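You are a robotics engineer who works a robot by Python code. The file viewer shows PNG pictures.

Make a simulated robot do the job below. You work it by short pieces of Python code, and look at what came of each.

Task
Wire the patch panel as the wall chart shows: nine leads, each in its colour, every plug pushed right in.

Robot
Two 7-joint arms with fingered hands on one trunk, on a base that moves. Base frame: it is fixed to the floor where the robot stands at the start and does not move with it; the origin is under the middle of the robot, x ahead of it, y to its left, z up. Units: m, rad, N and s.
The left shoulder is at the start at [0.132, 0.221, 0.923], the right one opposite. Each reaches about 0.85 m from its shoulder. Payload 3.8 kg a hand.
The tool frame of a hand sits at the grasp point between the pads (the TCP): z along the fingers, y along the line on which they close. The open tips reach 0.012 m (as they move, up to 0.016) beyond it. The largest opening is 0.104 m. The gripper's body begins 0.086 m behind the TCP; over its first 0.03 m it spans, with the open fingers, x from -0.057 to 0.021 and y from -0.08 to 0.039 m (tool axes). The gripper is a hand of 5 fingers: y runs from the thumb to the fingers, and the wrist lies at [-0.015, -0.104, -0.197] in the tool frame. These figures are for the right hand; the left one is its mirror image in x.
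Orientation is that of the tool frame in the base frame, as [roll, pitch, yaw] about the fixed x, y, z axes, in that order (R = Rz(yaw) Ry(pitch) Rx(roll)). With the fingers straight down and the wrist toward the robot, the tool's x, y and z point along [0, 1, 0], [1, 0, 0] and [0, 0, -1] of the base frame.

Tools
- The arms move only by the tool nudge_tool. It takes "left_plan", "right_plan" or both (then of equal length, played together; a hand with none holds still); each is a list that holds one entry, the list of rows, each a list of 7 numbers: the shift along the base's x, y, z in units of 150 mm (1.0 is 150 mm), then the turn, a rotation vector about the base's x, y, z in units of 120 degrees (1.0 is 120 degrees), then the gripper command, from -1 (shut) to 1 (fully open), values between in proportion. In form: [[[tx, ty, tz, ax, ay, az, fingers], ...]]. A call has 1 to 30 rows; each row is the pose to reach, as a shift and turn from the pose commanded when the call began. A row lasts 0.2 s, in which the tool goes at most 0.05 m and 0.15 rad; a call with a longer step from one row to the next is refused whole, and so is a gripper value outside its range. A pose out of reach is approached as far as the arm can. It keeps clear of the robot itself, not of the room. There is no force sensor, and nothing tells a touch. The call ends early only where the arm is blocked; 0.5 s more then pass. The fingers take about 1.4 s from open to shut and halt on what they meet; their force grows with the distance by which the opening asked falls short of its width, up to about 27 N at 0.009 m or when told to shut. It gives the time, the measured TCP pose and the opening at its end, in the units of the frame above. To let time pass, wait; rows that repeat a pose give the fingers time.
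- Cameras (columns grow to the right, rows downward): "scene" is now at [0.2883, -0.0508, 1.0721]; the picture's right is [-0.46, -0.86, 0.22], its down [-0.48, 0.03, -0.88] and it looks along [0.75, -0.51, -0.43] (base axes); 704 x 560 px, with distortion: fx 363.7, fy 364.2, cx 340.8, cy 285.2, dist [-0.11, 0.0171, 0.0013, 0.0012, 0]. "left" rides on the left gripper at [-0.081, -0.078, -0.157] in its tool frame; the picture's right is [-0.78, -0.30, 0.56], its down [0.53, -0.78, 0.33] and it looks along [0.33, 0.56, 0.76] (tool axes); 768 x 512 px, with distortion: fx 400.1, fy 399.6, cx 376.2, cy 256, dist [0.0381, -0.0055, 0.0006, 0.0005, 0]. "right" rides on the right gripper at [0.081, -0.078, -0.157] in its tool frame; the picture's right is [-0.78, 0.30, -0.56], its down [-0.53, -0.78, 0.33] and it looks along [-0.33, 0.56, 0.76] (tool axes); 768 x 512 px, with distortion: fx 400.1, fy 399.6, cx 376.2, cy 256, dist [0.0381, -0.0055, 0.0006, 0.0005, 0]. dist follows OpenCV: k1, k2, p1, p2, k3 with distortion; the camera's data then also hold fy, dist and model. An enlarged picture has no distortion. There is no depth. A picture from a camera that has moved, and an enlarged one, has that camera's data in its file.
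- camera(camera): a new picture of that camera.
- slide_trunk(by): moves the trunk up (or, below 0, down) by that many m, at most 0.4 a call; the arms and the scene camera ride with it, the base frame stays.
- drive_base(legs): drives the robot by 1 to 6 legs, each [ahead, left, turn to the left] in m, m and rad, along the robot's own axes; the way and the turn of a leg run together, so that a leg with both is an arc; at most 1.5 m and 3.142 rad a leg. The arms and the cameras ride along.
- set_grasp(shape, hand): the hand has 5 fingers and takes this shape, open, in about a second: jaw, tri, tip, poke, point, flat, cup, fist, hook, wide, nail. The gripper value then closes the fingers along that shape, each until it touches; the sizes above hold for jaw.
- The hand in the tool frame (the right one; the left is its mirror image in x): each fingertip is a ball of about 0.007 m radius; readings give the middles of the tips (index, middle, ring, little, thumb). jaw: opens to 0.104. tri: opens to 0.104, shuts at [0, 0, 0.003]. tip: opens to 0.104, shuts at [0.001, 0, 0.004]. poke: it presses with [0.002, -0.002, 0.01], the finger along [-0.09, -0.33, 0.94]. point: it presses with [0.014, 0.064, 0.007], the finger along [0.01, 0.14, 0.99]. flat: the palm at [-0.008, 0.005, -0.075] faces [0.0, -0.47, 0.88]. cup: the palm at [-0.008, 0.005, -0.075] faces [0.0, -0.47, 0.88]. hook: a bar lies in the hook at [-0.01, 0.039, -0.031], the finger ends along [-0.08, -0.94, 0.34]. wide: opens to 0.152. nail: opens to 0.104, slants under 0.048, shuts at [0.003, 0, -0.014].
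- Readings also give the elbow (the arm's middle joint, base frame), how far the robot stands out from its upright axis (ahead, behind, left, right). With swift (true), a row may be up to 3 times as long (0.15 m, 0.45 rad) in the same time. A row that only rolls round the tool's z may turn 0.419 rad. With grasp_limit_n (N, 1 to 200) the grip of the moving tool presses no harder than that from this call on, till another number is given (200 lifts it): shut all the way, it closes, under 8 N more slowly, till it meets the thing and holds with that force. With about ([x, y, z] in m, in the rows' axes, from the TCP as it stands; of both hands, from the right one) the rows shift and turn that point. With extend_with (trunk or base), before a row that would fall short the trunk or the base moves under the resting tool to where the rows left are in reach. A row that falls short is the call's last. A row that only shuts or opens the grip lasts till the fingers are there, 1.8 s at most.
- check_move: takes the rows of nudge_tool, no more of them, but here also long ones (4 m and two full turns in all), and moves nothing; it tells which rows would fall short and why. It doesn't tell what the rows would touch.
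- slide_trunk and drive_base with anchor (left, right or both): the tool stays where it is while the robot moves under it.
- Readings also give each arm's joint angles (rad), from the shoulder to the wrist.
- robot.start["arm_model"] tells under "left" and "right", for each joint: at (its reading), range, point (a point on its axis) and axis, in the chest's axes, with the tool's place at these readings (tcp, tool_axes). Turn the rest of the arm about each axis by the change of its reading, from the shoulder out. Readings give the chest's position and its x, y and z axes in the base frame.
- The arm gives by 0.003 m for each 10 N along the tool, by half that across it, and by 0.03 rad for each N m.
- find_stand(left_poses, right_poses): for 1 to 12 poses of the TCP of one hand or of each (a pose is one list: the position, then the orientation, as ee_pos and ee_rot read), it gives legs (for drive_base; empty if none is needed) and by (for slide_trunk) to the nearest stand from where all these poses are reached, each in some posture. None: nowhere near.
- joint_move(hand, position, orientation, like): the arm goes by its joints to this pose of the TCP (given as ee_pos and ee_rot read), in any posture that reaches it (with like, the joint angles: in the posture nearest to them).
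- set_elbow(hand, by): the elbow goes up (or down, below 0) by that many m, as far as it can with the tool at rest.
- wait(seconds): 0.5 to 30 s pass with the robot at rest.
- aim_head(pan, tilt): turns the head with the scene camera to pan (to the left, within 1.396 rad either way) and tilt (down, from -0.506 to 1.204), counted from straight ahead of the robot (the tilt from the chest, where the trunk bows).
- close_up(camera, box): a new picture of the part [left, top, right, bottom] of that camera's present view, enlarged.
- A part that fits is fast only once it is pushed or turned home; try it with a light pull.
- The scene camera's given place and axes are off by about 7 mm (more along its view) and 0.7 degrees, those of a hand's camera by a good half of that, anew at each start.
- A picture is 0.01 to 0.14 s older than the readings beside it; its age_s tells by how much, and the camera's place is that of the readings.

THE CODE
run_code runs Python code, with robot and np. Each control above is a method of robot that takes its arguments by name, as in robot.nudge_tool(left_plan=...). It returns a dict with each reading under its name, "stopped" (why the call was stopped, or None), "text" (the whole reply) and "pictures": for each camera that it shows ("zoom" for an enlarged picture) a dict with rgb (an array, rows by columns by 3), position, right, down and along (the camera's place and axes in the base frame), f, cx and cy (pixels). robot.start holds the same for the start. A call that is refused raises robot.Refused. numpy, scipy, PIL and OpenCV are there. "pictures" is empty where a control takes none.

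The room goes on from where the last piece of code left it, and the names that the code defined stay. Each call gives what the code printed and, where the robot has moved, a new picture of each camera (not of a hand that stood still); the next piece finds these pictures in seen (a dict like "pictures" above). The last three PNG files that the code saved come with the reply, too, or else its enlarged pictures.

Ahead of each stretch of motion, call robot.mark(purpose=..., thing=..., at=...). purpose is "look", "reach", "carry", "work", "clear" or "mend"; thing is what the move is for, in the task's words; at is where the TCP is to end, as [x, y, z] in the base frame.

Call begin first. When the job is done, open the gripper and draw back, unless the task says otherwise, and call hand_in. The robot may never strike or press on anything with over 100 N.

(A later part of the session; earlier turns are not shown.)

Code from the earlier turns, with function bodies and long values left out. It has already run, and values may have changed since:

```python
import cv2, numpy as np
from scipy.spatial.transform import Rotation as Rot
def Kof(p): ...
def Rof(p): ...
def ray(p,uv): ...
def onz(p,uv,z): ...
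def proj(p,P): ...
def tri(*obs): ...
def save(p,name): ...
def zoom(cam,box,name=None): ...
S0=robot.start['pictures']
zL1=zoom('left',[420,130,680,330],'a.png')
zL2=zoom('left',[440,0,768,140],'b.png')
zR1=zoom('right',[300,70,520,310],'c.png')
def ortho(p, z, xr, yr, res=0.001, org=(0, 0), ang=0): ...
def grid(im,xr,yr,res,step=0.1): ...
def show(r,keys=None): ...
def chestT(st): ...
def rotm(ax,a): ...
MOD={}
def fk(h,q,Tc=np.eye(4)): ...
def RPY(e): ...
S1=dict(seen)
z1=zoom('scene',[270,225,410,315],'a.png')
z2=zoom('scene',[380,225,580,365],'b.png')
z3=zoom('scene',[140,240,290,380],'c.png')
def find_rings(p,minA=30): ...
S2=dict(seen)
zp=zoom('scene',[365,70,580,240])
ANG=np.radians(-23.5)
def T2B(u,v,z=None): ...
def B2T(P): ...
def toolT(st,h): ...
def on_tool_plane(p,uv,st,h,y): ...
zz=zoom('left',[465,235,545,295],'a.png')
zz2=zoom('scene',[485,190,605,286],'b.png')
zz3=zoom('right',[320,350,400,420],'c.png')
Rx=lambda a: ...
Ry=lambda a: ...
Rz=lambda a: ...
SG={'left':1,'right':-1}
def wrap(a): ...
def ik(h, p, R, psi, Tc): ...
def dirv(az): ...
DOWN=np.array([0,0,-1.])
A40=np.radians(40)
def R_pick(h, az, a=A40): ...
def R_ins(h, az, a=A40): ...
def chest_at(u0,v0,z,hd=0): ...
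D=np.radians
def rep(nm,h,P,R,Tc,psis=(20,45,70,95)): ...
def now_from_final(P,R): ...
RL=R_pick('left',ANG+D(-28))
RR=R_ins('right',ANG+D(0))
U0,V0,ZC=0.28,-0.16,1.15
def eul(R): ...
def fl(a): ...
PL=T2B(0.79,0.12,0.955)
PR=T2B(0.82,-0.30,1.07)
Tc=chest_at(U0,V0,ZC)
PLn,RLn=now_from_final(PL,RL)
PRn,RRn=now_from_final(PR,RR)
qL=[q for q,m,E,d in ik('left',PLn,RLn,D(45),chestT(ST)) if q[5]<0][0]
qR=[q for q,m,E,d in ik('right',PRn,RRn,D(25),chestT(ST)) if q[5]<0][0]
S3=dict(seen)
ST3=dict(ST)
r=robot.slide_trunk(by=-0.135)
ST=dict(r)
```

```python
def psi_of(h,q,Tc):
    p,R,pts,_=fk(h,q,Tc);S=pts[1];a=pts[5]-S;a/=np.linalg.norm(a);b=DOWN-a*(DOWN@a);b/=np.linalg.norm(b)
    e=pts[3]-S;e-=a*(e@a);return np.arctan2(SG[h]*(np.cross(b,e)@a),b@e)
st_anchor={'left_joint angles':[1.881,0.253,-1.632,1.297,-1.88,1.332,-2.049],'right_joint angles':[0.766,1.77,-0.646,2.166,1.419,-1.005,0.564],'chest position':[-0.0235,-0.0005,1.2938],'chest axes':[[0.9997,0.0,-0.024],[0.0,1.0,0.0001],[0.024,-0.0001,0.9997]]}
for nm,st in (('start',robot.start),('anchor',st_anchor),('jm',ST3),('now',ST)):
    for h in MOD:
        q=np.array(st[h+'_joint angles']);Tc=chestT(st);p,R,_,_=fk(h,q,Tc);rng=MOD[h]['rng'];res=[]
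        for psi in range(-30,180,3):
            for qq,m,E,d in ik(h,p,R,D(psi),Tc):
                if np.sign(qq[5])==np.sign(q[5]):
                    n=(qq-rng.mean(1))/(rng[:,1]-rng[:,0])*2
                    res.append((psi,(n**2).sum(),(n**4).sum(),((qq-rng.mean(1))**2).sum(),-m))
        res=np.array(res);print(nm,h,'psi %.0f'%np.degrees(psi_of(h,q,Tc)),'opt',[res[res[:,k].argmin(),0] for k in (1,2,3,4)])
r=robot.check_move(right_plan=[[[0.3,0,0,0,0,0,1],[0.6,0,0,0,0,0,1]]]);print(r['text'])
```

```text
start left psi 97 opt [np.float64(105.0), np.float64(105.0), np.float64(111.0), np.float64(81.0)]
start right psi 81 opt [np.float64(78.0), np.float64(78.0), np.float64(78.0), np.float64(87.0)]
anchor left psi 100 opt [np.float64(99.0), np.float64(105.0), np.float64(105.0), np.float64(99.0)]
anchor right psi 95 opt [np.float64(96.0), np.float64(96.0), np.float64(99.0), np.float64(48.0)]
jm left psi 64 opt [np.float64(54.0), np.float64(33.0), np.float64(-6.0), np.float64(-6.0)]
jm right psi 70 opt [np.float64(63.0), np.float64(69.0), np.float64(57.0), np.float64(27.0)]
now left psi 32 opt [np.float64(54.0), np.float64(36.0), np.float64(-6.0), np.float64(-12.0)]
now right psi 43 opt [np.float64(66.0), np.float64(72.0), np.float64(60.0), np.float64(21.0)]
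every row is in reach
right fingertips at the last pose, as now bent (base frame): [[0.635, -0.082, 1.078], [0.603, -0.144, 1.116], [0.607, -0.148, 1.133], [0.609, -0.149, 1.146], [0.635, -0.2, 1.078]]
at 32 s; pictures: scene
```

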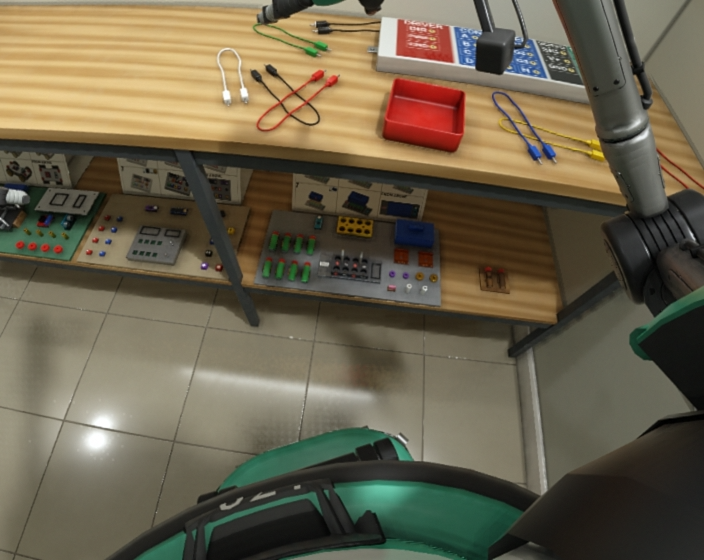

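```python
ROWS=[0.990,0.954,0.918,0.882]
SOCK={}
for nm,v,names in (('D',-0.0865,['DIR','PWM','DGND']),('c1',-0.183,['A','B','C','D']),('c2',-0.2423,['5V','6V','E','F']),('c3',-0.3015,['G1','G2','G3','H']),('S',-0.387,['SIG','SV+','SGND']),('N',-0.4623,['ECHO','NV+','NGND'])):
    for i,n in enumerate(names): SOCK[n]=np.array([ROWS[i],v,0.87])
def chest_at(u0,v0,z,hd=0):
    x=np.interp(z,[0.939,0.973,1.16,1.294],[0.098,0.078,0.005,-0.027]);pt=np.interp(z,[0.939,0.973,1.16,1.294],[0.45,0.3935,0.133,0.024])
    T=np.eye(4);T[:3,:3]=Rz(ANG+hd)@Ry(pt);T[:3,3]=T2B(u0,v0,z)+x*dirv(ANG+hd);return T
def best(h,P,R,Tc,fam=-1,step=8):
    rng=MOD[h]['rng'];b=None
    for psi in range(-16,150,step):
        for q,m,E,d in ik(h,P,R,D(psi),Tc):
            if np.sign(q[5])==fam:
                c=(((q-rng.mean(1))/(rng[:,1]-rng[:,0])*2)**4).sum()
                if b is None or c<b[0]: b=(c,psi,q,m,B2T(E),d)
    return b
for (u0,v0,z) in [(0.28,-0.08,1.05),(0.28,-0.08,1.15),(0.24,-0.1,1.05),(0.28,-0.12,1.15)]:
    Tc=chest_at(u0,v0,z);print('stand',u0,v0,z)
    for n in ('G3','SIG','SGND','ECHO','NGND'):
        s=''
        for az in (-50,-30,-10,10):
            b=best('right',T2B(*SOCK[n][:2],0.9),R_ins('right',ANG+D(az)),Tc)
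            s+=' | %d: '%az+('none' if b is None else 'psi%d d%.2f Ev%.3f'%(b[1],b[5],b[4][1]))
        print('  R',n,s)
    for n in ('G1','G2','H','5V'):
        s=''
        for az in (-10,10,30):
            b=best('left',T2B(*SOCK[n][:2],0.9),R_ins('left',ANG+D(az)),Tc)
            s+=' | %d: '%az+('none' if b is None else 'psi%d d%.2f m%.2f'%(b[1],b[5],b[3]))
        print('  L',n,s)
```

```text
stand 0.28 -0.08 1.05
  R G3  | -50: psi72 d0.38 Ev-0.515 | -30: psi72 d0.38 Ev-0.543 | -10: psi72 d0.40 Ev-0.556 | 10: psi56 d0.45 Ev-0.529
  R SIG  | -50: psi64 d0.46 Ev-0.510 | -30: psi64 d0.46 Ev-0.531 | -10: psi56 d0.49 Ev-0.523 | 10: psi48 d0.55 Ev-0.502
  R SGND  | -50: psi72 d0.38 Ev-0.551 | -30: psi72 d0.39 Ev-0.567 | -10: psi64 d0.43 Ev-0.560 | 10: psi56 d0.48 Ev-0.544
  R ECHO  | -50: psi72 d0.47 Ev-0.543 | -30: psi64 d0.48 Ev-0.546 | -10: psi48 d0.52 Ev-0.522 | 10: psi40 d0.58 Ev-0.499
  R NGND  | -50: psi80 d0.40 Ev-0.576 | -30: psi80 d0.42 Ev-0.584 | -10: psi56 d0.46 Ev-0.556 | 10: psi48 d0.52 Ev-0.539
  L G1  | -10: psi64 d0.59 m0.23 | 10: psi72 d0.59 m0.16 | 30: none
  L G2  | -10: psi72 d0.56 m0.35 | 10: psi72 d0.56 m0.25 | 30: psi72 d0.59 m0.03
  L H  | -10: psi72 d0.51 m0.47 | 10: psi72 d0.51 m0.33 | 30: psi80 d0.54 m0.15
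  L 5V  | -10: psi64 d0.56 m0.45 | 10: psi72 d0.56 m0.39 | 30: psi72 d0.58 m0.21
stand 0.28 -0.08 1.15
  R G3  | -50: psi56 d0.43 Ev-0.470 | -30: psi64 d0.43 Ev-0.511 | -10: psi64 d0.45 Ev-0.521 | 10: psi48 d0.50 Ev-0.486
  R SIG  | -50: psi56 d0.50 Ev-0.470 | -30: psi64 d0.51 Ev-0.503 | -10: psi48 d0.54 Ev-0.479 | 10: psi40 d0.59 Ev-0.455
  R SGND  | -50: psi64 d0.43 Ev-0.517 | -30: psi72 d0.44 Ev-0.546 | -10: psi56 d0.47 Ev-0.522 | 10: psi48 d0.53 Ev-0.502
  R ECHO  | -50: psi64 d0.52 Ev-0.504 | -30: psi64 d0.53 Ev-0.516 | -10: psi40 d0.57 Ev-0.478 | 10: psi16 d0.62 Ev-0.439
  R NGND  | -50: psi72 d0.45 Ev-0.547 | -30: psi72 d0.47 Ev-0.556 | -10: psi48 d0.51 Ev-0.516 | 10: psi40 d0.56 Ev-0.499
  L G1  | -10: none | 10: none | 30: none
  L G2  | -10: psi64 d0.60 m0.19 | 10: psi64 d0.60 m0.11 | 30: none
  L H  | -10: psi64 d0.55 m0.40 | 10: psi64 d0.55 m0.28 | 30: psi64 d0.58 m0.08
  L 5V  | -10: psi56 d0.61 m0.26 | 10: psi64 d0.60 m0.24 | 30: psi64 d0.62 m0.00
stand 0.24 -0.1 1.05
  R G3  | -50: psi72 d0.43 Ev-0.508 | -30: psi64 d0.42 Ev-0.528 | -10: psi64 d0.44 Ev-0.543 | 10: psi56 d0.48 Ev-0.528
  R SIG  | -50: psi64 d0.49 Ev-0.502 | -30: psi64 d0.50 Ev-0.526 | -10: psi56 d0.53 Ev-0.519 | 10: psi40 d0.58 Ev-0.482
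  R SGND  | -50: psi72 d0.42 Ev-0.548 | -30: psi72 d0.43 Ev-0.569 | -10: psi64 d0.46 Ev-0.565 | 10: psi48 d0.51 Ev-0.532
  R ECHO  | -50: psi64 d0.50 Ev-0.528 | -30: psi64 d0.52 Ev-0.544 | -10: psi48 d0.55 Ev-0.521 | 10: psi32 d0.61 Ev-0.481
  R NGND  | -50: psi72 d0.43 Ev-0.571 | -30: psi72 d0.45 Ev-0.584 | -10: psi56 d0.49 Ev-0.564 | 10: psi48 d0.54 Ev-0.544
  L G1  | -10: psi56 d0.62 m0.10 | 10: psi72 d0.61 m0.08 | 30: none
  L G2  | -10: psi64 d0.59 m0.30 | 10: psi72 d0.58 m0.23 | 30: psi72 d0.61 m0.00
  L H  | -10: psi72 d0.53 m0.48 | 10: psi72 d0.53 m0.37 | 30: psi80 d0.55 m0.19
  L 5V  | -10: psi64 d0.59 m0.39 | 10: psi72 d0.58 m0.36 | 30: psi72 d0.60 m0.17
stand 0.28 -0.12 1.15
  R G3  | -50: psi56 d0.44 Ev-0.490 | -30: psi64 d0.43 Ev-0.535 | -10: psi64 d0.45 Ev-0.550 | 10: psi56 d0.49 Ev-0.533
  R SIG  | -50: psi56 d0.50 Ev-0.495 | -30: psi64 d0.50 Ev-0.532 | -10: psi56 d0.53 Ev-0.525 | 10: psi40 d0.58 Ev-0.488
  R SGND  | -50: psi64 d0.43 Ev-0.544 | -30: psi64 d0.43 Ev-0.564 | -10: psi64 d0.46 Ev-0.571 | 10: psi48 d0.51 Ev-0.536
  R ECHO  | -50: psi64 d0.51 Ev-0.534 | -30: psi64 d0.52 Ev-0.550 | -10: psi48 d0.55 Ev-0.526 | 10: psi32 d0.60 Ev-0.489
  R NGND  | -50: psi64 d0.44 Ev-0.566 | -30: psi72 d0.45 Ev-0.591 | -10: psi56 d0.49 Ev-0.567 | 10: psi48 d0.54 Ev-0.547
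  L G1  | -10: psi56 d0.62 m0.17 | 10: psi64 d0.61 m0.15 | 30: none
  L G2  | -10: psi64 d0.58 m0.36 | 10: psi64 d0.58 m0.28 | 30: psi64 d0.60 m0.08
  L H  | -10: psi64 d0.52 m0.53 | 10: psi64 d0.52 m0.42 | 30: psi64 d0.55 m0.24
  L 5V  | -10: psi56 d0.59 m0.41 | 10: psi64 d0.58 m0.40 | 30: psi64 d0.59 m0.23
at 32 s; pictures: none, as the robot has not moved
```

```python
S4=dict(seen);ST4=dict(ST)
U0,V0=0.275,-0.08
b=np.array(ST['robot x, y, heading']);tgt=T2B(U0,V0);th=ANG-b[2]
dl=Rz(-b[2])[:2,:2]@(tgt-b[:2]);V=np.array([[np.sin(th),-(1-np.cos(th))],[1-np.cos(th),np.sin(th)]])/th
leg=np.linalg.solve(V,dl);print(leg,th)
robot.mark(purpose='reach',thing='red lead',at=fl(T2B(0.785,0.2,0.964)))
r=robot.drive_base(legs=[[float(leg[0]),float(leg[1]),float(th)]]);print(r['stopped'])
r=robot.aim_head(pan=0.0,tilt=0.62);ST=dict(r)
show(r,['stopped','ee_','elbow','stands','chest','time','trunk','robot','joint'])
print(B2T(np.array(r['robot x, y, heading'][:2])),np.degrees(r['robot x, y, heading'][2]))
```

```text
[ 0.2517 -0.1357] -0.40815237421866746
None
stopped None
time_s 35.8
left_ee_pos [0.7997, -0.1283, 0.9638]
left_ee_rot [-3.141, 0.698, 2.241]
left_joint angles [0.248, 0.545, -0.052, 2.335, 0.077, -1.606, 1.593]
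left_elbow [0.4622, 0.1188, 0.909]
right_ee_pos [0.6598, -0.5259, 1.0788]
right_ee_rot [3.137, 0.871, 2.727]
right_joint angles [0.831, 0.71, -0.307, 2.105, 1.154, -1.306, -1.065]
right_elbow [0.2519, -0.6384, 1.0004]
trunk travel left (down, up) [-0.232, 0.225]
robot x, y, heading [0.22, -0.185, -0.405]
stands out [0.557, 0.382, 0.443, 0.483]
chest position [0.224, -0.1845, 1.1587]
chest axes [[0.9094, -0.394, -0.1333], [0.3975, 0.9176, 0.0], [0.1223, -0.053, 0.9911]]
[ 0.2755 -0.0819] -23.20479070279834
at 36 s; pictures: scene, right, left
```

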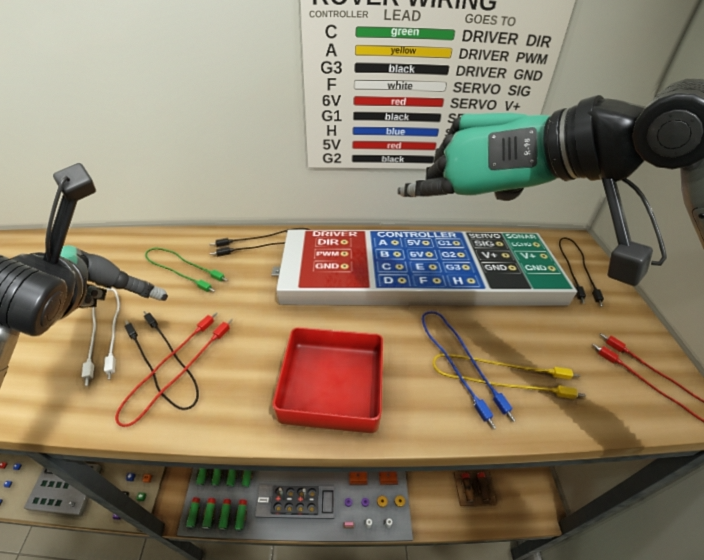

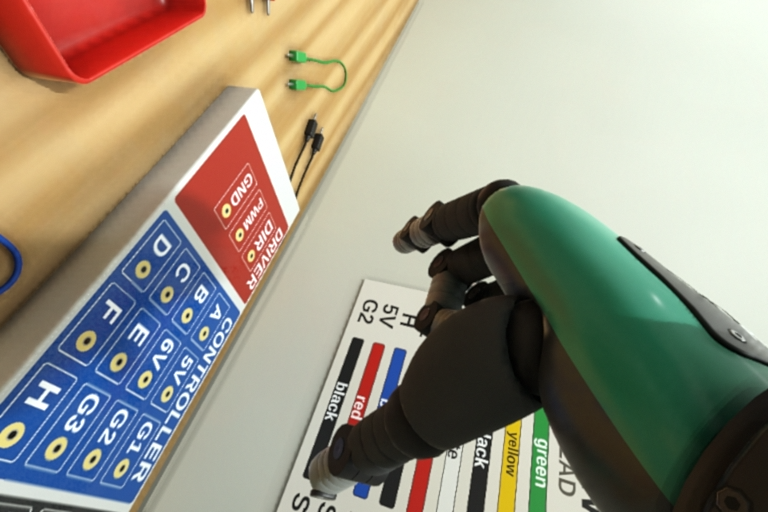

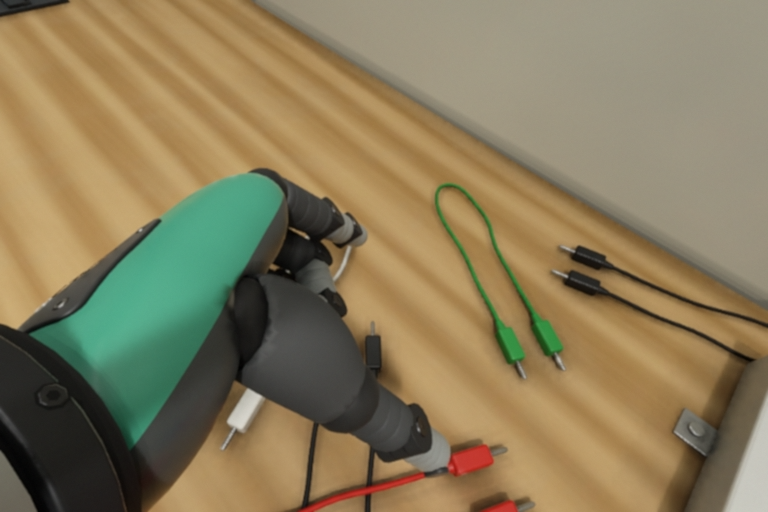

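```python
S5=dict(seen);ST5=dict(ST)
zs1=zoom('scene',[290,200,430,312]);zs2=zoom('scene',[430,200,580,320],'a.png')
zs3=zoom('scene',[130,220,250,350]);zs4=zoom('scene',[60,300,180,396])
zr1=zoom('right',[0,250,260,500]);zr2=zoom('right',[170,0,380,280])
zl1=zoom('left',[480,220,740,460]);zl2=zoom('left',[400,400,560,511])
save(zs3,'b.png');save(zl1,'c.png')
for z in (zs1,zs2,zr1,zr2): print(len(find_rings(z,15)))
print(S5['scene']['position'],B2T(S5['scene']['position']))
```

```text
8
13
13
4
[ 0.3564 -0.2418  1.2875] [ 0.4233 -0.0796  1.2875]
at 39 s; pictures: a.png, b.png, c.png
```

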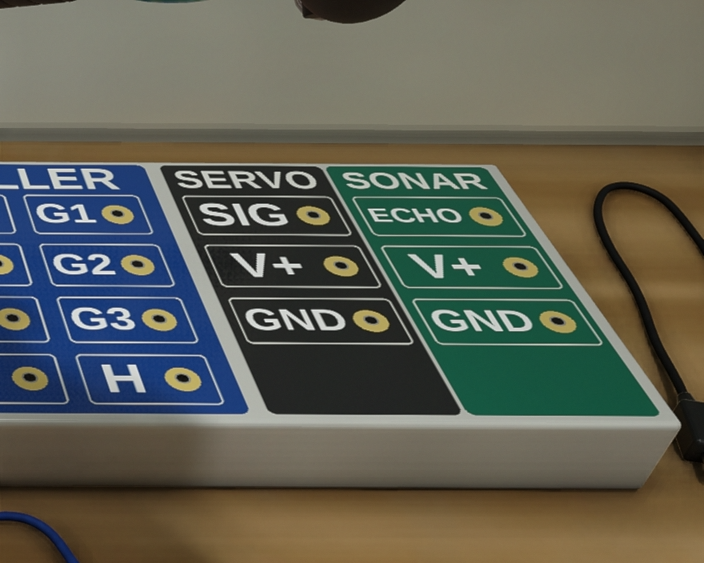

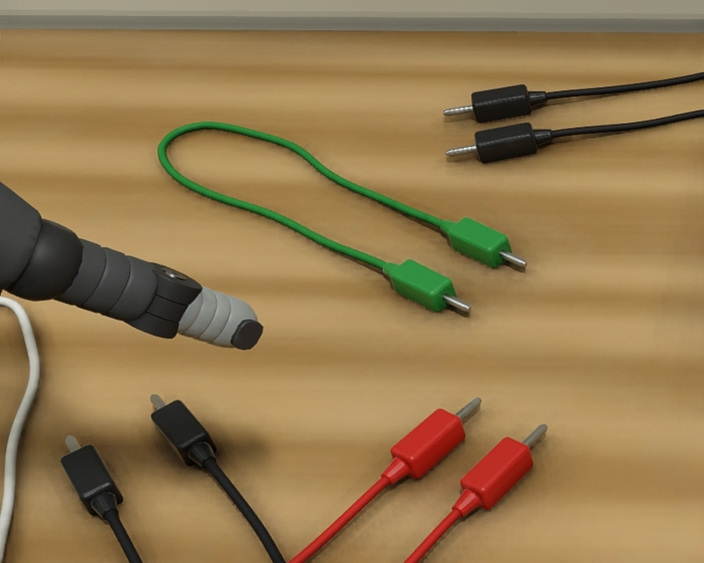

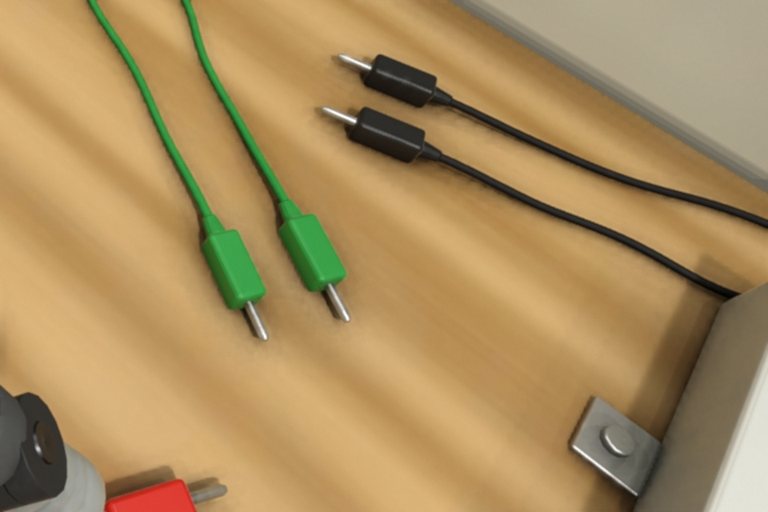

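```python
from scipy.optimize import least_squares
from scipy.spatial import ConvexHull
from scipy.ndimage import map_coordinates, gaussian_filter
PD=dict(a=0.006,L=0.026,rr=0.0015,rp=0.002,Lp=0.014)
def projn(p,P):
    C=(np.atleast_2d(P)-p['position'])@Rof(p);K,d=Kof(p)
    x=C[:,0]/C[:,2];y=C[:,1]/C[:,2];r2=x*x+y*y;k=1+d[0]*r2+d[1]*r2*r2
    return np.c_[K[0,0]*(x*k+2*d[2]*x*y+d[3]*(r2+2*x*x))+K[0,2],K[1,1]*(y*k+d[2]*(r2+2*y*y)+2*d[3]*x*y)+K[1,2]]
def skel(pd):
    a=pd['a']-pd['rr'];b=pd.get('b',pd['a'])-pd['rr'];l=pd['L']/2-pd['rr']
    box=np.array([[i*a,j*b,k*l] for i in(-1,1) for j in(-1,1) for k in(-1,1)])
    pin=np.array([[0,0,pd['L']/2],[0,0,pd['L']/2+pd['Lp']-pd['rp']]])
    return box,pin
def outline(p,c,R,pd=PD,occ=()):
    # samples: (kind,i,j,t,normal); position = proj(lerp(skel))+r*f/depth*normal
    box,pin=skel(pd);ub=projn(p,c+box@R.T);up=projn(p,c+pin@R.T);sc=p['f']/((c-p['position'])@Rof(p)[:,2])
    hv=ConvexHull(ub).vertices;S=[];cen=ub.mean(0)
    for i,j in zip(hv,np.roll(hv,-1)):
        e=ub[j]-ub[i];ln=np.linalg.norm(e)
        if ln<0.001*sc: continue
        n=np.array([e[1],-e[0]])/ln
        if n@(ub[i]-cen)<0:n=-n
        for t in np.linspace(0.05,0.95,max(2,int(ln/sc/0.0008))): S.append((0,i,j,t,n[0],n[1]))
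    e=up[1]-up[0];ln=np.linalg.norm(e);e/=ln;n=np.array([e[1],-e[0]])
    for s in(-1,1):
        for t in np.linspace(0.1,1,max(3,int(ln/sc/0.0005))): S.append((1,8,9,t,s*n[0],s*n[1]))
    for a in np.linspace(-1.3,1.3,13):
        m=np.cos(a)*e+np.sin(a)*n;S.append((2,9,9,0,m[0],m[1]))
    S=np.array(S);X=spos(p,c,R,S,pd);keep=np.ones(len(S),bool)
    def dseg(X,A,B):
        v=B-A;t=np.clip((X-A)@v/(v@v+1e-9),0,1);return np.linalg.norm(X-A-t[:,None]*v,axis=1)
    ur=projn(p,c+np.array([[0,0,-pd['L']/2],[0,0,-pd['L']/2-0.008]])@R.T)
    keep&=~((S[:,0]==0)&((dseg(X,up[0],up[1])<0.0027*sc)|(dseg(X,ur[0],ur[1])<0.0042*sc)))
    hull=ub[hv].astype('f4');db=np.array([cv2.pointPolygonTest(hull,(float(x),float(y)),True) for x,y in X])
    if (p['position']-c)@R[:,2]<pd['L']/2: keep&=~((S[:,0]>0)&(db>-(pd['rr']+0.0006)*sc))
    for A,B,rad in occ:
        ua=projn(p,np.array([A,B]));keep&=dseg(X,ua[0],ua[1])>rad*sc
    H,W=p['rgb'].shape[:2];keep&=(X[:,0]>3)&(X[:,0]<W-4)&(X[:,1]>3)&(X[:,1]<H-4)
    return S[keep],sc
def spos(p,c,R,S,pd=PD):
    box,pin=skel(pd);V=np.r_[box,pin];P=V[S[:,1].astype(int)]*(1-S[:,3:4])+V[S[:,2].astype(int)]*S[:,3:4]
    P=c+P@R.T;dep=(P-p['position'])@Rof(p)[:,2];rad=np.where(S[:,0]==0,pd['rr'],pd['rp'])
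    U=projn(p,P);K,_=Kof(p);xy=(U-K[:2,2])/p['f'];k=np.sqrt(1+((xy*S[:,4:6]).sum(1))**2)
    return U+(rad*p['f']/dep*k)[:,None]*S[:,4:6]
def lab(p):
    if 'lab' not in p:
        L=cv2.cvtColor(p['rgb'].astype('f4')/255,cv2.COLOR_RGB2Lab);L[...,0]*=0.6;p['lab']=cv2.GaussianBlur(L,(0,0),0.9)
    return p['lab']
def profiles(p,X,N,rng):
    ts=np.arange(-rng,rng+0.01,0.5);Q=X[:,None,:]+ts[None,:,None]*N[:,None,:];L=lab(p)
    pr=np.stack([map_coordinates(L[...,k],[Q[...,1],Q[...,0]],order=1,mode='nearest') for k in range(3)],-1)
    g=np.linalg.norm(np.gradient(pr,axis=1),axis=2)*2;return ts,g
def fit_plug(views,c,R,sig=(0.01,)*3+(0.3,)*3,occ=(),pd=PD,rngs=(0.0025,0.0018,0.0012,0.0008,0.0006,0.0006),frame=None,dims=()):
    # sig: prior on shift (in 'frame' axes) and turn (in plug axes)
    c0=np.array(c,float);Ri=np.array(R);F=np.eye(3) if frame is None else frame;sig=np.r_[sig,[0.003]*len(dims)];x=np.zeros(len(sig))
    def un(x):
        y=x*sig;q=dict(pd)
        for k,dn in enumerate(dims): q[dn]=pd.get(dn,pd['a'])+y[6+k]
        return c0+F@y[:3],Ri@Rot.from_rotvec(y[3:6]).as_matrix(),q
    for rg in rngs:
        c,R,q=un(x);obs=[]
        for p in views:
            S,sc=outline(p,c,R,q,occ)
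            if len(S)<4: continue
            X=spos(p,c,R,S,q);ts,g=profiles(p,X,S[:,4:6],max(2.5,rg*sc))
            w=np.minimum(g,np.percentile(g.max(1),60)*1.5)*0.5+g*0.5;k=(w*np.exp(-0.5*(ts/max(2.5,rg*sc))**2)).argmax(1);k=np.clip(k,1,len(ts)-2);ii=np.arange(len(S))
            a,b,cc=g[ii,k-1],g[ii,k],g[ii,k+1];off=np.clip(0.5*(a-cc)/np.minimum(a-2*b+cc,-1e-6),-1,1)
            Y=X+(ts[k]+0.5*off)[:,None]*S[:,4:6];obs.append((p,S,Y,np.clip(b/np.median(b),0.15,1.2),max(0.7,0.00015*sc)))
        def res(x):
            c,R,q=un(x);out=[]
            for p,S,Y,w,s in obs:
                e=((spos(p,c,R,S,q)-Y)*S[:,4:6]).sum(1)/s;s2=max(1,rg/0.0006);out.append(0.5*w*np.sign(e)*s2*np.sqrt(np.log1p((e/s2)**2)))
            return np.concatenate(out+[x])
        sol=least_squares(res,x,diff_step=None,x_scale=1,max_nfev=15);x=sol.x
    c,R,q=un(x);inl=[round(float(np.mean(np.abs(((spos(p,c,R,S,q)-Y)*S[:,4:6]).sum(1))<1.5*s)),2) for p,S,Y,w,s in obs]
    return c,R,inl,q
def overlay(p,c,R,size=380,half=0.03,occ=(),pd=PD,marks=(),cen=None):
    cen=c+0.006*R[:,2] if cen is None else cen
    u=projn(p,cen)[0];sc=p['f']/((cen-p['position'])@Rof(p)[:,2]);k=size/(2*half*sc)
    M=np.array([[k,0,size/2-k*u[0]],[0,k,size/2-k*u[1]]]);im=cv2.warpAffine(p['rgb'],M,(size,size),flags=cv2.INTER_CUBIC)
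    if c is not None:
        S,_=outline(p,c,R,pd,occ)
        if len(S):
            for x in spos(p,c,R,S,pd)*k+M[:,2]: cv2.circle(im,(int(round(x[0])),int(round(x[1]))),1,(255,0,255),-1)
    for P in marks:
        x=projn(p,P)[0]*k+M[:,2];cv2.drawMarker(im,(int(round(x[0])),int(round(x[1]))),(0,255,255),0,9,1)
    return im
def mont(ims,name,cols=3):
    while len(ims)%cols and len(ims)>cols: ims=ims+[ims[0]*0]
    save(np.vstack([np.hstack(ims[i:i+cols]) for i in range(0,len(ims),cols)]),name)
def Rflat(az):
    z=dirv(az);x=np.array([0,0,1.]);return np.c_[x,np.cross(z,x),z]
def flat_from(p,ucen,utip,z=0.846):
    c=onz(p,ucen,z);t=onz(p,utip,z);return c,Rflat(np.arctan2(*(t-c)[1::-1]))
FL=(0.01,0.01,0.01,0.3,1e-4,1e-4)
ims=[]
for p,a,b in [(zz3,(279,209),(216,358)),(zz3,(413,301),(356,450)),(zz,(262,288),(330,426)),(zs3,(428,443),(479,401)),(zs3,(479,242),(524,266)),(zl1,(313,252),(348,319))]:
    c,R=flat_from(p,a,b);c,R,inl,q=fit_plug([p],c,R,(0.01,0.01,1e-5,0.3,1e-4,1e-4),dims=('a','b','L','Lp','rp'));print(B2T(c),inl,{k:round(v,4) for k,v in q.items()})
    ims.append(overlay(p,c,R,pd=q))
mont(ims,'a.png')
```

```text
[ 0.6606 -0.2789  0.846 ] [0.94] {'a': np.float64(0.006), 'L': np.float64(0.0265), 'rr': 0.0015, 'rp': np.float64(0.0014), 'Lp': np.float64(0.0143), 'b': np.float64(0.006)}
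[ 0.6701 -0.3083  0.846 ] [0.84] {'a': np.float64(0.0059), 'L': np.float64(0.0266), 'rr': 0.0015, 'rp': np.float64(0.0012), 'Lp': np.float64(0.0145), 'b': np.float64(0.006)}
[0.7143 0.2845 0.846 ] [0.95] {'a': np.float64(0.0058), 'L': np.float64(0.0263), 'rr': 0.0015, 'rp': np.float64(0.0), 'Lp': np.float64(0.0134), 'b': np.float64(0.0061)}
[0.8038 0.1412 0.846 ] [0.94] {'a': np.float64(0.0059), 'L': np.float64(0.0259), 'rr': 0.0015, 'rp': np.float64(0.0016), 'Lp': np.float64(0.0139), 'b': np.float64(0.0059)}
[0.9198 0.151  0.846 ] [1.0] {'a': np.float64(0.0059), 'L': np.float64(0.0261), 'rr': 0.0015, 'rp': np.float64(0.0007), 'Lp': np.float64(0.0136), 'b': np.float64(0.0059)}
[0.9258 0.1389 0.846 ] [1.0] {'a': np.float64(0.0059), 'L': np.float64(0.0263), 'rr': 0.0015, 'rp': np.float64(0.0006), 'Lp': np.float64(0.014), 'b': np.float64(0.006)}
at 39 s; pictures: a.png
```

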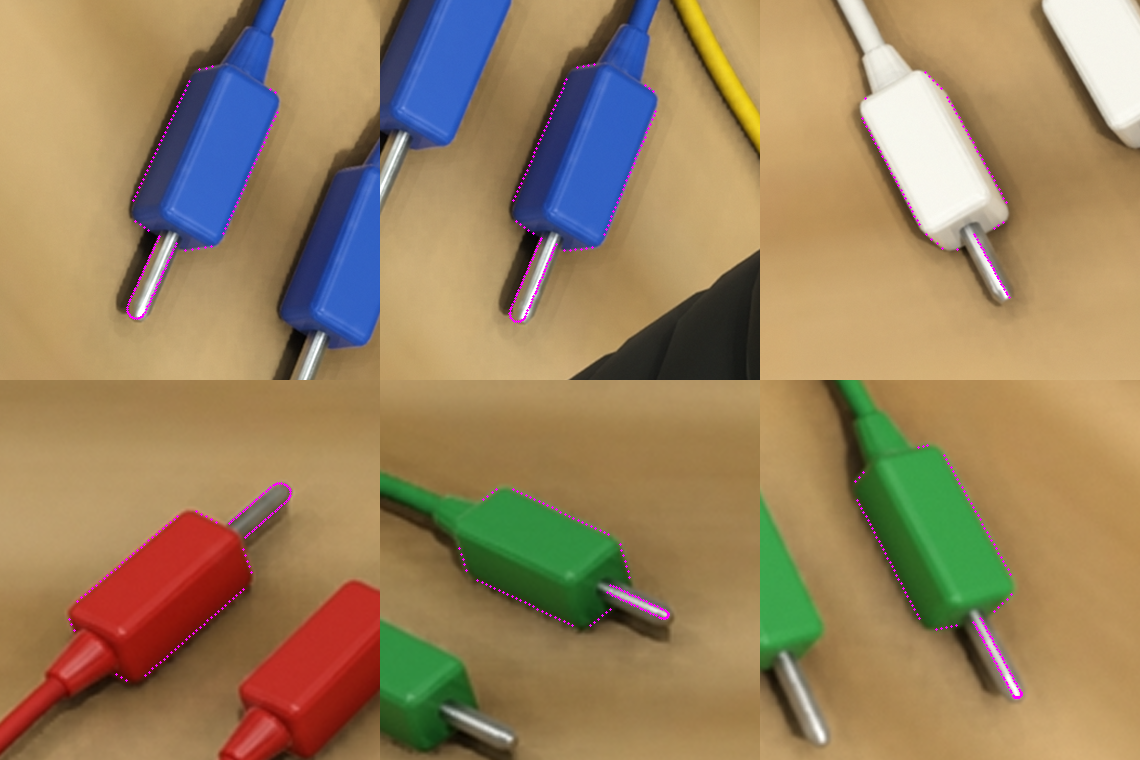

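```python
PD=dict(a=0.006,L=0.026,rr=0.0015,rp=0.00175,Lp=0.014)
for f in (outline,spos,fit_plug,overlay):
    f.__defaults__=tuple(PD if isinstance(d,dict) else d for d in f.__defaults__)
CAL={k:np.zeros(6) for k in('scene','left','right')}
def cor(p,cam=None,d=None):
    cam=cam or p['cam'];d=CAL[cam] if d is None else d
    raw=p.get('raw',p);R=Rof(raw);q=dict(raw);q['raw']=raw;q['cam']=cam
    q['position']=np.array(raw['position'])+R@d[:3];R=R@Rot.from_rotvec(d[3:]).as_matrix()
    q['right'],q['down'],q['along']=R.T
    if 'lab' in p:q['lab']=p['lab']
    return q
VIEWS=[] # (pose id, picture, cam)
def reg(p,cam,pid): p['cam']=cam;p['pid']=pid;return p
for pid,S in enumerate([S0,S1,S2,S3,S4,S5]):
    for k in S: reg(S[k],k,'%s%d'%(k,pid))
for z in(z1,z2,z3):reg(z,'scene','scene1')
for z in(zp,zz2):reg(z,'scene','scene2')
for z in(zs1,zs2,zs3,zs4):reg(z,'scene','scene5')
for z in(zL1,zL2):reg(z,'left','left0')
reg(zz,'left','left1');reg(zR1,'right','right0');reg(zz3,'right','right1')
for z in(zr1,zr2):reg(z,'right','right5')
for z in(zl1,zl2):reg(z,'left','left5')
SN=list(SOCK)
PAN=np.array([0,0,0.87,0, 0.036,0.0597,-0.0865+0.2423,-0.387+0.2423,-0.4623+0.2423])
def sock_xyz(n,pan=None):
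    pan=PAN if pan is None else pan
    row=int(round((0.990-SOCK[n][0])/0.036));v=SOCK[n][1]
    dv={-0.0865:pan[6],-0.183:pan[5],-0.2423:0,-0.3015:-pan[5],-0.387:pan[7],-0.4623:pan[8]}[v]
    loc=np.array([(1.5-row)*pan[4],dv,0]);return T2B(0.936+pan[0],-0.2423+pan[1],pan[2])+Rz(ANG+pan[3])@loc
def ring_obs(p,tol=0.017):
    q=cor(p);out=[];W=np.array([sock_xyz(n) for n in SN]);H,Wd=p['rgb'].shape[:2]
    for c,s in find_rings(p,12):
        if min(c[0],c[1],Wd-c[0],H-c[1])<s[1]/2+2: continue
        X=onz(q,c,PAN[2]);d=np.linalg.norm(W-X,axis=1);k=d.argmin();sc=q['f']/np.linalg.norm(X-q['position'])
        if d[k]<tol and 0.009<s[1]/sc<0.02: out.append((p,SN[k],c))
    return out
OBS=[]
for p in(z1,z2,zp,zs1,zs2,zR1,zr1,zr2):
    o=ring_obs(p,0.019);OBS+=o;print(p['pid'],[n for _,n,_ in o])
MAN=[(zL1,'r1a_t',(541,51)),(zL1,'r1b_t',(617,56)),(zL1,'wa_t',(237,378)),(zL1,'wb_t',(294,347)),(zL2,'ga_t',(356,289)),(zL2,'gb_t',(384,237)),(zL2,'k2a_t',(243,139)),(zL2,'k2b_t',(266,171)),
(z3,'r1a_t',(477,270)),(z3,'r1b_t',(521,280)),(z3,'wa_t',(164,456)),(z3,'wb_t',(226,435)),(z3,'ga_t',(456,221)),(z3,'gb_t',(485,197)),(z3,'k2a_t',(411,116)),(z3,'k2b_t',(419,138)),
(zs3,'r1a_t',(478,402)),(zs3,'r1b_t',(543,429)),(zs3,'ga_t',(466,309)),(zs3,'gb_t',(522,264)),(zs3,'k2a_t',(447,113)),(zs3,'k2b_t',(450,153)),
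(zl1,'ga_t',(265,336)),(zl1,'gb_t',(347,318)),(zl1,'k2a_t',(342,58)),(zl1,'k2b_t',(325,110)),(zl1,'r1a_t',(222,490)),(zR1,'r1b_t',(85,47)),(zR1,'r1a_t',(74,5)),
(zz3,'ba_t',(217,354)),(zz3,'bb_t',(357,446)),(zz2,'ba_t',(94,286)),(zz2,'bb_t',(164,275)),(z2,'ba_t',(136,462)),(z2,'bb_t',(172,448)),(zz,'wa_t',(329,422)),(zz,'wb_t',(514,321))]
ZT=0.84
def BA(obs,verbose=True,sp=0.0005,sr=0.0015,extra=None):
    global PAN,ZT,LM
    lms=sorted({n for _,n,_ in obs if n not in SOCK});pids=sorted({p['pid'] for p,_,_ in obs})
    L0=np.array([next(onz(cor(p),u,ZT+0.006) for p,m,u in obs if m==n)[:2] for n in lms]).ravel()
    x0=np.r_[CAL['scene'],CAL['left'],CAL['right'],PAN,ZT,L0,np.zeros(6*len(pids))];nl=len(lms)
    grp={}
    for p,n,u in obs: grp.setdefault(id(p),(p,[],[]));grp[id(p)][1].append(n);grp[id(p)][2].append(u)
    def res(x,split=False):
        cal=dict(scene=x[:6],left=x[6:12],right=x[12:18]);pan=x[18:27];zt=x[27];L=x[28:28+2*nl].reshape(-1,2);N=x[28+2*nl:].reshape(-1,6);out=[]
        W={n:sock_xyz(n,pan) for n in SN};W.update({n:np.r_[L[i],zt+0.006] for i,n in enumerate(lms)})
        for p,ns,us in grp.values():
            q=cor(p,d=cal[p['cam']]+N[pids.index(p['pid'])]);s=np.array([0.5 if n in SOCK else (0.6 if n[-1]=='c' else 1.5) for n in ns])
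            out.append(((projn(q,np.array([W[n] for n in ns]))-np.array(us))/s[:,None]).ravel())
        if split: return out,W,N
        pri=[cal['scene']/np.r_[[0.006]*3,[0.01]*3],cal['left']/np.r_[[0.003]*3,[0.006]*3],cal['right']/np.r_[[0.003]*3,[0.006]*3],(N/np.r_[[sp]*3,[sr]*3]).ravel()]
        if extra: pri.append(extra(cal,pan,zt))
        return np.concatenate(out+pri)
    sol=least_squares(res,x0,loss='soft_l1',f_scale=2.0,x_scale=0.001,max_nfev=40);x=sol.x
    CAL.update(scene=x[:6],left=x[6:12],right=x[12:18]);PAN=x[18:27];ZT=x[27]
    out,LM,N=res(x,True);sd=np.sqrt(np.diag(np.linalg.inv(sol.jac.T@sol.jac)))
    if verbose:
        for i,k in enumerate(('scene','left','right')):print(k,np.round(CAL[k]*1000,1),'+-',np.round(sd[6*i:6*i+6]*1000,1))
        print('pan',PAN,'+-',sd[18:22],'zt',ZT,sd[27])
        print([(g[0]['pid'],round(float(np.sqrt(np.mean(o**2))),1)) for g,o in zip(grp.values(),out)])
        print('pose noise rms',np.sqrt((N**2).mean(0))*1000)
BA(OBS+MAN)
```

```text
scene1 ['D', 'F', 'H', 'DGND', 'C', 'E', 'G3', 'PWM', 'B', '6V', 'G2', 'DIR', 'A', '5V', 'G1']
scene1 ['H', 'G3', 'NGND', 'G2', 'NV+', 'G1', 'SIG', 'ECHO']
scene2 ['H', 'F', 'NGND', 'D', 'SGND', 'G3', 'E', 'C', 'SV+', 'DGND', 'G2', '6V', 'B', 'SIG', 'PWM', 'G1', '5V', 'A', 'DIR']
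scene5 ['D', 'C', 'DGND', 'B', 'PWM', '5V', 'A', 'DIR']
scene5 ['H', 'F', 'NGND', 'SGND', 'G3', 'NV+', 'SV+', 'G2', 'ECHO', 'SIG', 'G1']
right0 ['H', 'DGND', 'PWM', 'DIR']
right5 ['5V', '6V', 'E', 'F', 'A', 'B', 'C', 'D']
right5 ['D', 'DIR', 'PWM', 'DGND']
scene [ 4.6 -3.8  7.   3.9  7.6 -2.4] +- [1.7 1.5 1.8 1.7 1.7 1.6]
left [-0.3  3.1 -3.   1.6  0.7 -4.3] +- [1.6 1.9 2.4 3.4 3.5 3.5]
right [-0.6 -0.5  3.6  2.4 -1.7  5.6] +- [1.5 1.2 1.8 2.4 2.1 1.8]
pan [-0.0107 -0.0035  0.8853 -0.0009  0.035   0.058   0.1522 -0.1419 -0.2161] +- [0.0016 0.0013 0.0017 0.0021] zt 0.8481223708222612 0.0018465974130718959
[('scene1', 0.1), ('scene1', 0.4), ('scene2', 0.2), ('scene5', 0.1), ('scene5', 0.2), ('right0', 0.3), ('right5', 0.1), ('right5', 0.1), ('left0', 0.5), ('left0', 0.4), ('scene1', 0.4), ('scene5', 0.4), ('left5', 0.4), ('right1', 0.1), ('scene2', 0.2), ('left1', 0.2)]
pose noise rms [0.087  0.1684 0.0924 0.8521 0.4011 0.2598]
at 39 s; pictures: none, as the robot has not moved
```

```python
def profiles(p,X,N,rng,wl=None):
    ts=np.arange(-rng,rng+0.01,0.5);Q=X[:,None,:]+ts[None,:,None]*N[:,None,:];L=lab(p)
    pr=np.stack([map_coordinates(L[...,k],[Q[...,1],Q[...,0]],order=1,mode='nearest') for k in range(3)],-1)
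    if wl is not None: pr[...,0]*=wl[:,None]
    g=np.linalg.norm(np.gradient(pr,axis=1),axis=2)*2;return ts,g
def fit_plug(views,c,R,sig=(0.01,)*3+(0.3,)*3,occ=(),pd=PD,rngs=(0.0025,0.0018,0.0012,0.0008,0.0006,0.0006),frame=None,wpin=0.3,wbody=1.0):
    c0=np.array(c,float);Ri=np.array(R);F=np.eye(3) if frame is None else frame;sig=np.array(sig,float);x=np.zeros(6)
    def un(x):
        y=x*sig;return c0+F@y[:3],Ri@Rot.from_rotvec(y[3:6]).as_matrix()
    for rg in rngs:
        c,R=un(x);obs=[]
        for p in views:
            S,sc=outline(p,c,R,pd,occ)
            if len(S)<4: continue
            X=spos(p,c,R,S,pd);ts,g=profiles(p,X,S[:,4:6],max(2.5,rg*sc),np.where(S[:,0]>0,wpin,wbody))
            w=np.minimum(g,np.percentile(g.max(1),60)*1.5)*0.5+g*0.5;k=(w*np.exp(-0.5*(ts/max(2.5,rg*sc))**2)).argmax(1);k=np.clip(k,1,len(ts)-2);ii=np.arange(len(S))
            a,b,cc=g[ii,k-1],g[ii,k],g[ii,k+1];off=np.clip(0.5*(a-cc)/np.minimum(a-2*b+cc,-1e-6),-1,1)
            Y=X+(ts[k]+0.5*off)[:,None]*S[:,4:6];obs.append((p,S,Y,np.clip(b/np.median(b),0.15,1.2),max(0.7,0.00015*sc)))
        def res(x):
            c,R=un(x);out=[]
            for p,S,Y,w,s in obs:
                e=((spos(p,c,R,S,pd)-Y)*S[:,4:6]).sum(1)/s;s2=max(1,rg/0.0006);out.append(0.5*w*np.sign(e)*s2*np.sqrt(np.log1p((e/s2)**2)))
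            return np.concatenate(out+[x])
        x=least_squares(res,x,max_nfev=15).x
    c,R=un(x);inl=[round(float(np.mean(np.abs(((spos(p,c,R,S,pd)-Y)*S[:,4:6]).sum(1))<1.5*s)),2) for p,S,Y,w,s in obs]
    return c,R,inl
PLUG={}
for n,az in dict(r1a=-28,r1b=-28,wa=-160,wb=-160,ga=-122,gb=-122,k2a=100,k2b=100,ba=-161,bb=-161).items():
    R=Rflat(ANG+D(az));PLUG[n]=(LM[n+'_t']-0.02525*R[:,2],R)
for n,p,a,b in [('k1a',zs3,(92,477),(72,439)),('k1b',zs3,(183,433),(156,398)),('ya',zz2,(374,227),(440,241)),('yb',zz2,(374,173),(439,187)),('r2a',zz2,(575,140),(524,106)),('r2b',zz2,(622,112),(570,78)),('k3a',z2,(313,224),(318,243)),('k3b',z2,(351,226),(357,245))]:
    PLUG[n]=flat_from(cor(p),a,b,ZT+0.006)
POBS=[];ims=[]
for n,(c,R) in PLUG.items():
    got=[]
    for p in (z2,z3,zz2,zs3,zs4,zL1,zL2,zz,zz3,zR1,zr2,zl1,zl2):
        q=cor(p);u=projn(q,np.array([c+0.03*R[:,2],c-0.016*R[:,2]]));H,W=p['rgb'].shape[:2]
        if (c-q['position'])@q['along']<0.05 or u.min()<8 or u[:,0].max()>W-8 or u[:,1].max()>H-8: continue
        c2,R2,inl=fit_plug([q],c,R,(0.004,0.004,0.0005,0.2,1e-4,1e-4))
        if inl and inl[0]>0.7:
            POBS+=[(p,n+'_c',projn(q,c2)[0])];got.append((c2,R2,p['pid'],inl[0]))
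    print(n,[(g[2],g[3],np.round((g[0]-c)*1000,1)[:2].tolist(),round(float(np.degrees(np.arctan2(g[1][1,2],g[1][0,2])-ANG)),1)) for g in got])
    if got: PLUG[n]=(np.mean([g[0] for g in got],0),Rflat(np.arctan2(*np.mean([g[1][:,2] for g in got],0)[1::-1])))
BA(OBS+POBS)
```

```text
r1a [('scene1', 0.92, [1.8, 0.4], -30.1), ('left0', 0.92, [1.3, -0.3], -29.1), ('left0', 0.93, [1.4, -0.3], -29.2)]
r1b [('scene1', 0.92, [0.8, -0.2], -27.6), ('left0', 0.93, [0.3, -0.9], -27.2), ('left0', 0.9, [0.3, -0.9], -27.0), ('right0', 0.91, [1.8, 0.3], -27.5)]
wa [('scene1', 0.94, [1.9, 0.2], 202.2), ('scene5', 0.94, [1.0, 1.0], 202.2), ('left0', 0.93, [1.3, -0.2], 202.2)]
wb [('scene1', 0.97, [2.2, 0.5], 201.8), ('scene5', 0.85, [1.3, 1.2], 202.4), ('left0', 0.92, [1.2, 0.2], 201.9)]
ga [('scene1', 0.8, [1.2, 0.0], -121.9), ('scene5', 0.85, [1.2, 0.3], -121.9), ('left0', 0.82, [0.7, -0.7], -121.6), ('right5', 0.92, [1.0, 1.4], -120.4), ('left5', 1.0, [0.5, 0.8], -121.6)]
gb [('scene1', 0.81, [1.5, 0.1], -121.8), ('scene5', 0.83, [1.6, 0.3], -122.1), ('left0', 0.78, [1.0, -0.6], -121.9), ('right5', 0.95, [1.2, 1.2], -121.1), ('left5', 0.93, [0.9, 0.8], -121.7)]
k2a [('scene1', 0.9, [3.8, -0.9], 105.4), ('left0', 0.77, [3.8, -1.9], 105.7), ('right5', 0.85, [2.9, -0.8], 104.2)]
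k2b [('scene1', 0.95, [4.5, -1.3], 107.7), ('scene5', 0.79, [4.3, -0.9], 107.5), ('left0', 0.75, [4.0, -2.0], 106.7), ('right5', 0.92, [4.4, -0.6], 108.2)]
ba [('scene1', 0.79, [0.8, -0.3], 198.4), ('scene2', 0.82, [0.7, -0.2], 197.9), ('right1', 0.73, [0.1, -0.3], 198.8)]
bb [('scene1', 0.77, [0.6, -0.3], 198.1), ('scene2', 0.74, [0.5, -0.1], 198.0), ('right1', 0.71, [-0.0, -0.3], 198.7)]
k1a [('scene1', 0.79, [-1.7, -0.1], 39.5), ('left0', 0.78, [-1.8, -0.6], 39.8)]
k1b [('scene1', 0.94, [-0.3, -0.5], 44.7), ('scene5', 0.8, [-0.3, -0.1], 45.3), ('scene5', 0.78, [-0.3, -0.2], 45.3), ('left0', 0.96, [-0.4, -0.9], 45.1), ('left0', 0.96, [-0.4, -1.0], 45.0)]
ya [('scene1', 0.95, [0.9, -0.4], -102.4)]
yb [('scene1', 0.98, [0.5, 0.1], -102.1)]
r2a [('scene1', 0.98, [-0.4, -0.7], 39.7), ('scene2', 0.71, [-0.5, -0.2], 39.8)]
r2b [('scene1', 0.99, [0.1, -0.0], 38.9), ('scene2', 0.76, [-0.1, 0.3], 39.8)]
k3a [('scene1', 0.79, [0.1, 1.3], 167.4)]
k3b [('scene1', 0.86, [-1.1, 1.6], 166.0)]
scene [ 5.  -3.6  6.7  4.2  8.1 -2.2] +- [1.6 1.3 1.6 1.6 1.6 1.6]
left [ 0.6  3.6 -4.   1.   0.4 -4.8] +- [1.6 1.5 2.1 2.9 3.6 2.8]
right [-0.5 -0.2  2.9  1.6 -1.4  6. ] +- [1.3 1.2 1.6 2.2 1.8 1.7]
pan [-0.0112 -0.0043  0.8857 -0.0015  0.035   0.058   0.1522 -0.1419 -0.2161] +- [0.0014 0.0013 0.0016 0.002 ] zt 0.8498435115438521 0.001561707517251124
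[('scene1', 0.2), ('scene1', 0.2), ('scene2', 0.2), ('scene5', 0.2), ('scene5', 0.2), ('right0', 0.2), ('right5', 0.1), ('right5', 0.4), ('scene1', 0.4), ('left0', 0.3), ('left0', 0.2), ('scene5', 0.3), ('scene5', 0.3), ('left5', 0.1), ('scene2', 0.1), ('right1', 0.0)]
pose noise rms [0.0981 0.1132 0.0829 0.5625 0.3883 0.2594]
at 39 s; pictures: none, as the robot has not moved
```

```python
from scipy.spatial.transform import Slerp
CMD={h:[*toolT(ST,h),0.104] for h in MOD}
def gv(w): return float(np.clip(2*w/0.104-1,-1,1))
def path(h,wps,vmax=0.04,wmax=0.14,n=None,blend=0.35,ease=True):
    # wps: list of (pos,R,opening); smooth rows through them
    W=[tuple(CMD[h])]+[tuple(w) for w in wps];dur=[]
    for a,b in zip(W[:-1],W[1:]):
        dur.append(max(np.linalg.norm(b[0]-a[0])/(b[3] if len(b)>3 else vmax),Rot.from_matrix(b[1]@a[1].T).magnitude()/wmax,0.3))
    T=np.r_[0,np.cumsum(dur)];M=400;ts=np.linspace(0,T[-1],M)
    P=np.stack([np.interp(ts,T,[w[0][k] for w in W]) for k in range(3)],1);G=np.interp(ts,T,[w[2] for w in W])
    Q=Slerp(T,Rot.from_matrix([w[1] for w in W]))(ts).as_quat()
    for i in range(1,M):
        if Q[i]@Q[i-1]<0:Q[i]*=-1
    if len(wps)>1 and blend:
        sg=blend*min(min(dur),3)/T[-1]*M;pad=int(4*sg)+1
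        def sm(A):
            B=np.r_[2*A[0]-A[pad:0:-1],A,2*A[-1]-A[-2:-pad-2:-1]];return gaussian_filter(B,(sg,0))[pad:-pad]
        P=sm(P);Q=sm(Q)
    N=n or int(np.ceil(T[-1]+(1 if ease and T[-1]>2 else 0)))
    w=np.ones(N)
    if ease and N>3:w[0]=0.5;w[-1]=0.5
    s=np.cumsum(w)/w.sum()*(M-1);out=[]
    for x in s:
        i=min(int(x),M-2);f=x-i;q=Q[i]*(1-f)+Q[i+1]*f
        out.append((P[i]*(1-f)+P[i+1]*f,Rot.from_quat(q).as_matrix(),G[i]*(1-f)+G[i+1]*f))
    out[-1]=tuple(W[-1][:3]);return out
def rows_of(h,seq):
    p0,Rc,_=CMD[h];return [[*fl((p-p0)/0.15),*fl(Rot.from_matrix(R@Rc.T).as_rotvec()/D(120)),gv(g)] for p,R,g in seq]
PID=[10]
def play(seqs,**kw):
    global ST
    n=max(len(s) for s in seqs.values());seqs={h:list(s)+[s[-1]]*(n-len(s)) for h,s in seqs.items()};i=0
    while i<n:
        j=min(n,i+30)
        for h,s in seqs.items():
            for k in range(i,j):
                if Rot.from_matrix(s[k][1]@CMD[h][1].T).magnitude()>3.0: j=min(j,k);break
        r=robot.nudge_tool(**{h+'_plan':[rows_of(h,s[i:j])] for h,s in seqs.items()},**kw);ST=dict(r);PID[0]+=1
        for h,s in seqs.items(): CMD[h]=list(s[j-1])
        if r['stopped']:
            print('STOPPED',r['stopped'])
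            for h in seqs: CMD[h][:2]=toolT(ST,h)
            return False
        i=j
    return True
def go(h,*wps,grip=None,**kw):
    return play({h:path(h,wps,**kw)},**({'grasp_limit_n':grip} if grip else {}))
def preview(h,seq,every=3):
    Tc=chestT(ST)
    for i in sorted(set(list(range(0,len(seq),every))+[len(seq)-1])):
        p,R,g=seq[i];b=best(h,p,R,Tc)
        print(i,np.round(B2T(p),3),'NONE' if b is None else ('psi%d d%.2f m%.2f'%(b[1],b[5],b[3]),np.round(b[2],1),np.round(b[4],2)))
def stat(hs=('left','right')):
    for h in hs:
        p,R=toolT(ST,h);print(h,'tcp',B2T(p),'err',np.round((p-CMD[h][0])*1000,1),np.round(Rot.from_matrix(R@CMD[h][1].T).as_rotvec()*1000),'gap',ST[h+'_finger_gap'],'tips',ST[h+'_fingertips'][0],ST[h+'_fingertips'][4],'q',np.round(ST[h+'_joint angles'],2),'E',np.round(B2T(np.array(ST[h+'_elbow'])),3))
def snap(cam,P,half=0.04):
    # enlarged picture round a point
    p=robot.camera(camera=cam)['pictures'][cam];reg(p,cam,'%s%d'%(cam,PID[0]));q=cor(p);u=projn(q,P)[0]
    sc=q['f']/((P-q['position'])@q['along']);H,W=p['rgb'].shape[:2];hy=max(half*sc,H/12);hx=hy*W/H
    x0=np.clip(u[0]-hx,0,max(0,W-2*hx));y0=np.clip(u[1]-hy,0,max(0,H-2*hy))
    z=zoom(cam,[x0,y0,min(W,x0+2*hx),min(H,y0+2*hy)]);reg(z,cam,p['pid']);return cor(z)
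PINCH=np.array([0,0,0.004])
def pick_pose(h,c,Rp,back=0.0025,hgt=0.0074,a=A40):
    az=np.arctan2(Rp[1,2],Rp[0,2]);R=R_pick(h,az,a);g=c-back*dirv(az);g[2]=ZT+hgt;return g-R@PINCH,R
c,Rp=PLUG['r1b'];c,Rp,inl=fit_plug([cor(z3),cor(zL1)],c,Rp,(0.004,0.004,0.003,0.2,1e-4,1e-4));PLUG['r1b']=(c,Rp);print(B2T(c),inl)
Pg,Rg=pick_pose('left',c,Rp)
seq=path('left',[(Pg-0.045*Rg[:,2],Rg,0.026)],n=7);preview('left',seq)
robot.mark(purpose='reach',thing='red lead, first plug',at=fl(Pg))
play({'left':seq});stat()
```

```text
[0.7881 0.0963 0.8565] [0.89, 0.89]
0 [0.782 0.194 0.958] ('psi32 d0.30 m0.18', array([ 0.2,  0.5, -0.1,  2.3,  0.1, -1.6,  1.6]), array([0.37, 0.29, 0.91]))
3 [0.769 0.149 0.924] ('psi24 d0.29 m0.16', array([ 0.2,  0.4, -0.2,  2.4, -0.2, -1.6,  1.6]), array([0.36, 0.25, 0.88]))
6 [0.758 0.112 0.895] ('psi16 d0.30 m0.18', array([ 0.1,  0.3, -0.3,  2.3, -0.4, -1.5,  1.6]), array([0.34, 0.21, 0.87]))
left tcp [0.7567 0.1115 0.8957] err [-1.2  0.1  0.9] [ 2. -0.  3.] gap 0.0242 tips [-0.001, 0.0143, 0.0035] [0.0001, -0.0177, 0.0016] q [ 0.15  0.43 -0.38  2.34 -0.28 -1.58  1.78] E [0.354 0.252 0.884]
right tcp [ 0.8147 -0.2191  1.0789] err [0.  0.1 0.1] [0. 0. 0.] gap 0.0976 tips [-0.0001, 0.0583, 0.0016] [0.0005, -0.0601, 0.002] q [ 0.83  0.71 -0.31  2.1   1.15 -1.31 -1.06] E [ 0.486 -0.485  1.   ]
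at 41 s; pictures: scene, left
```

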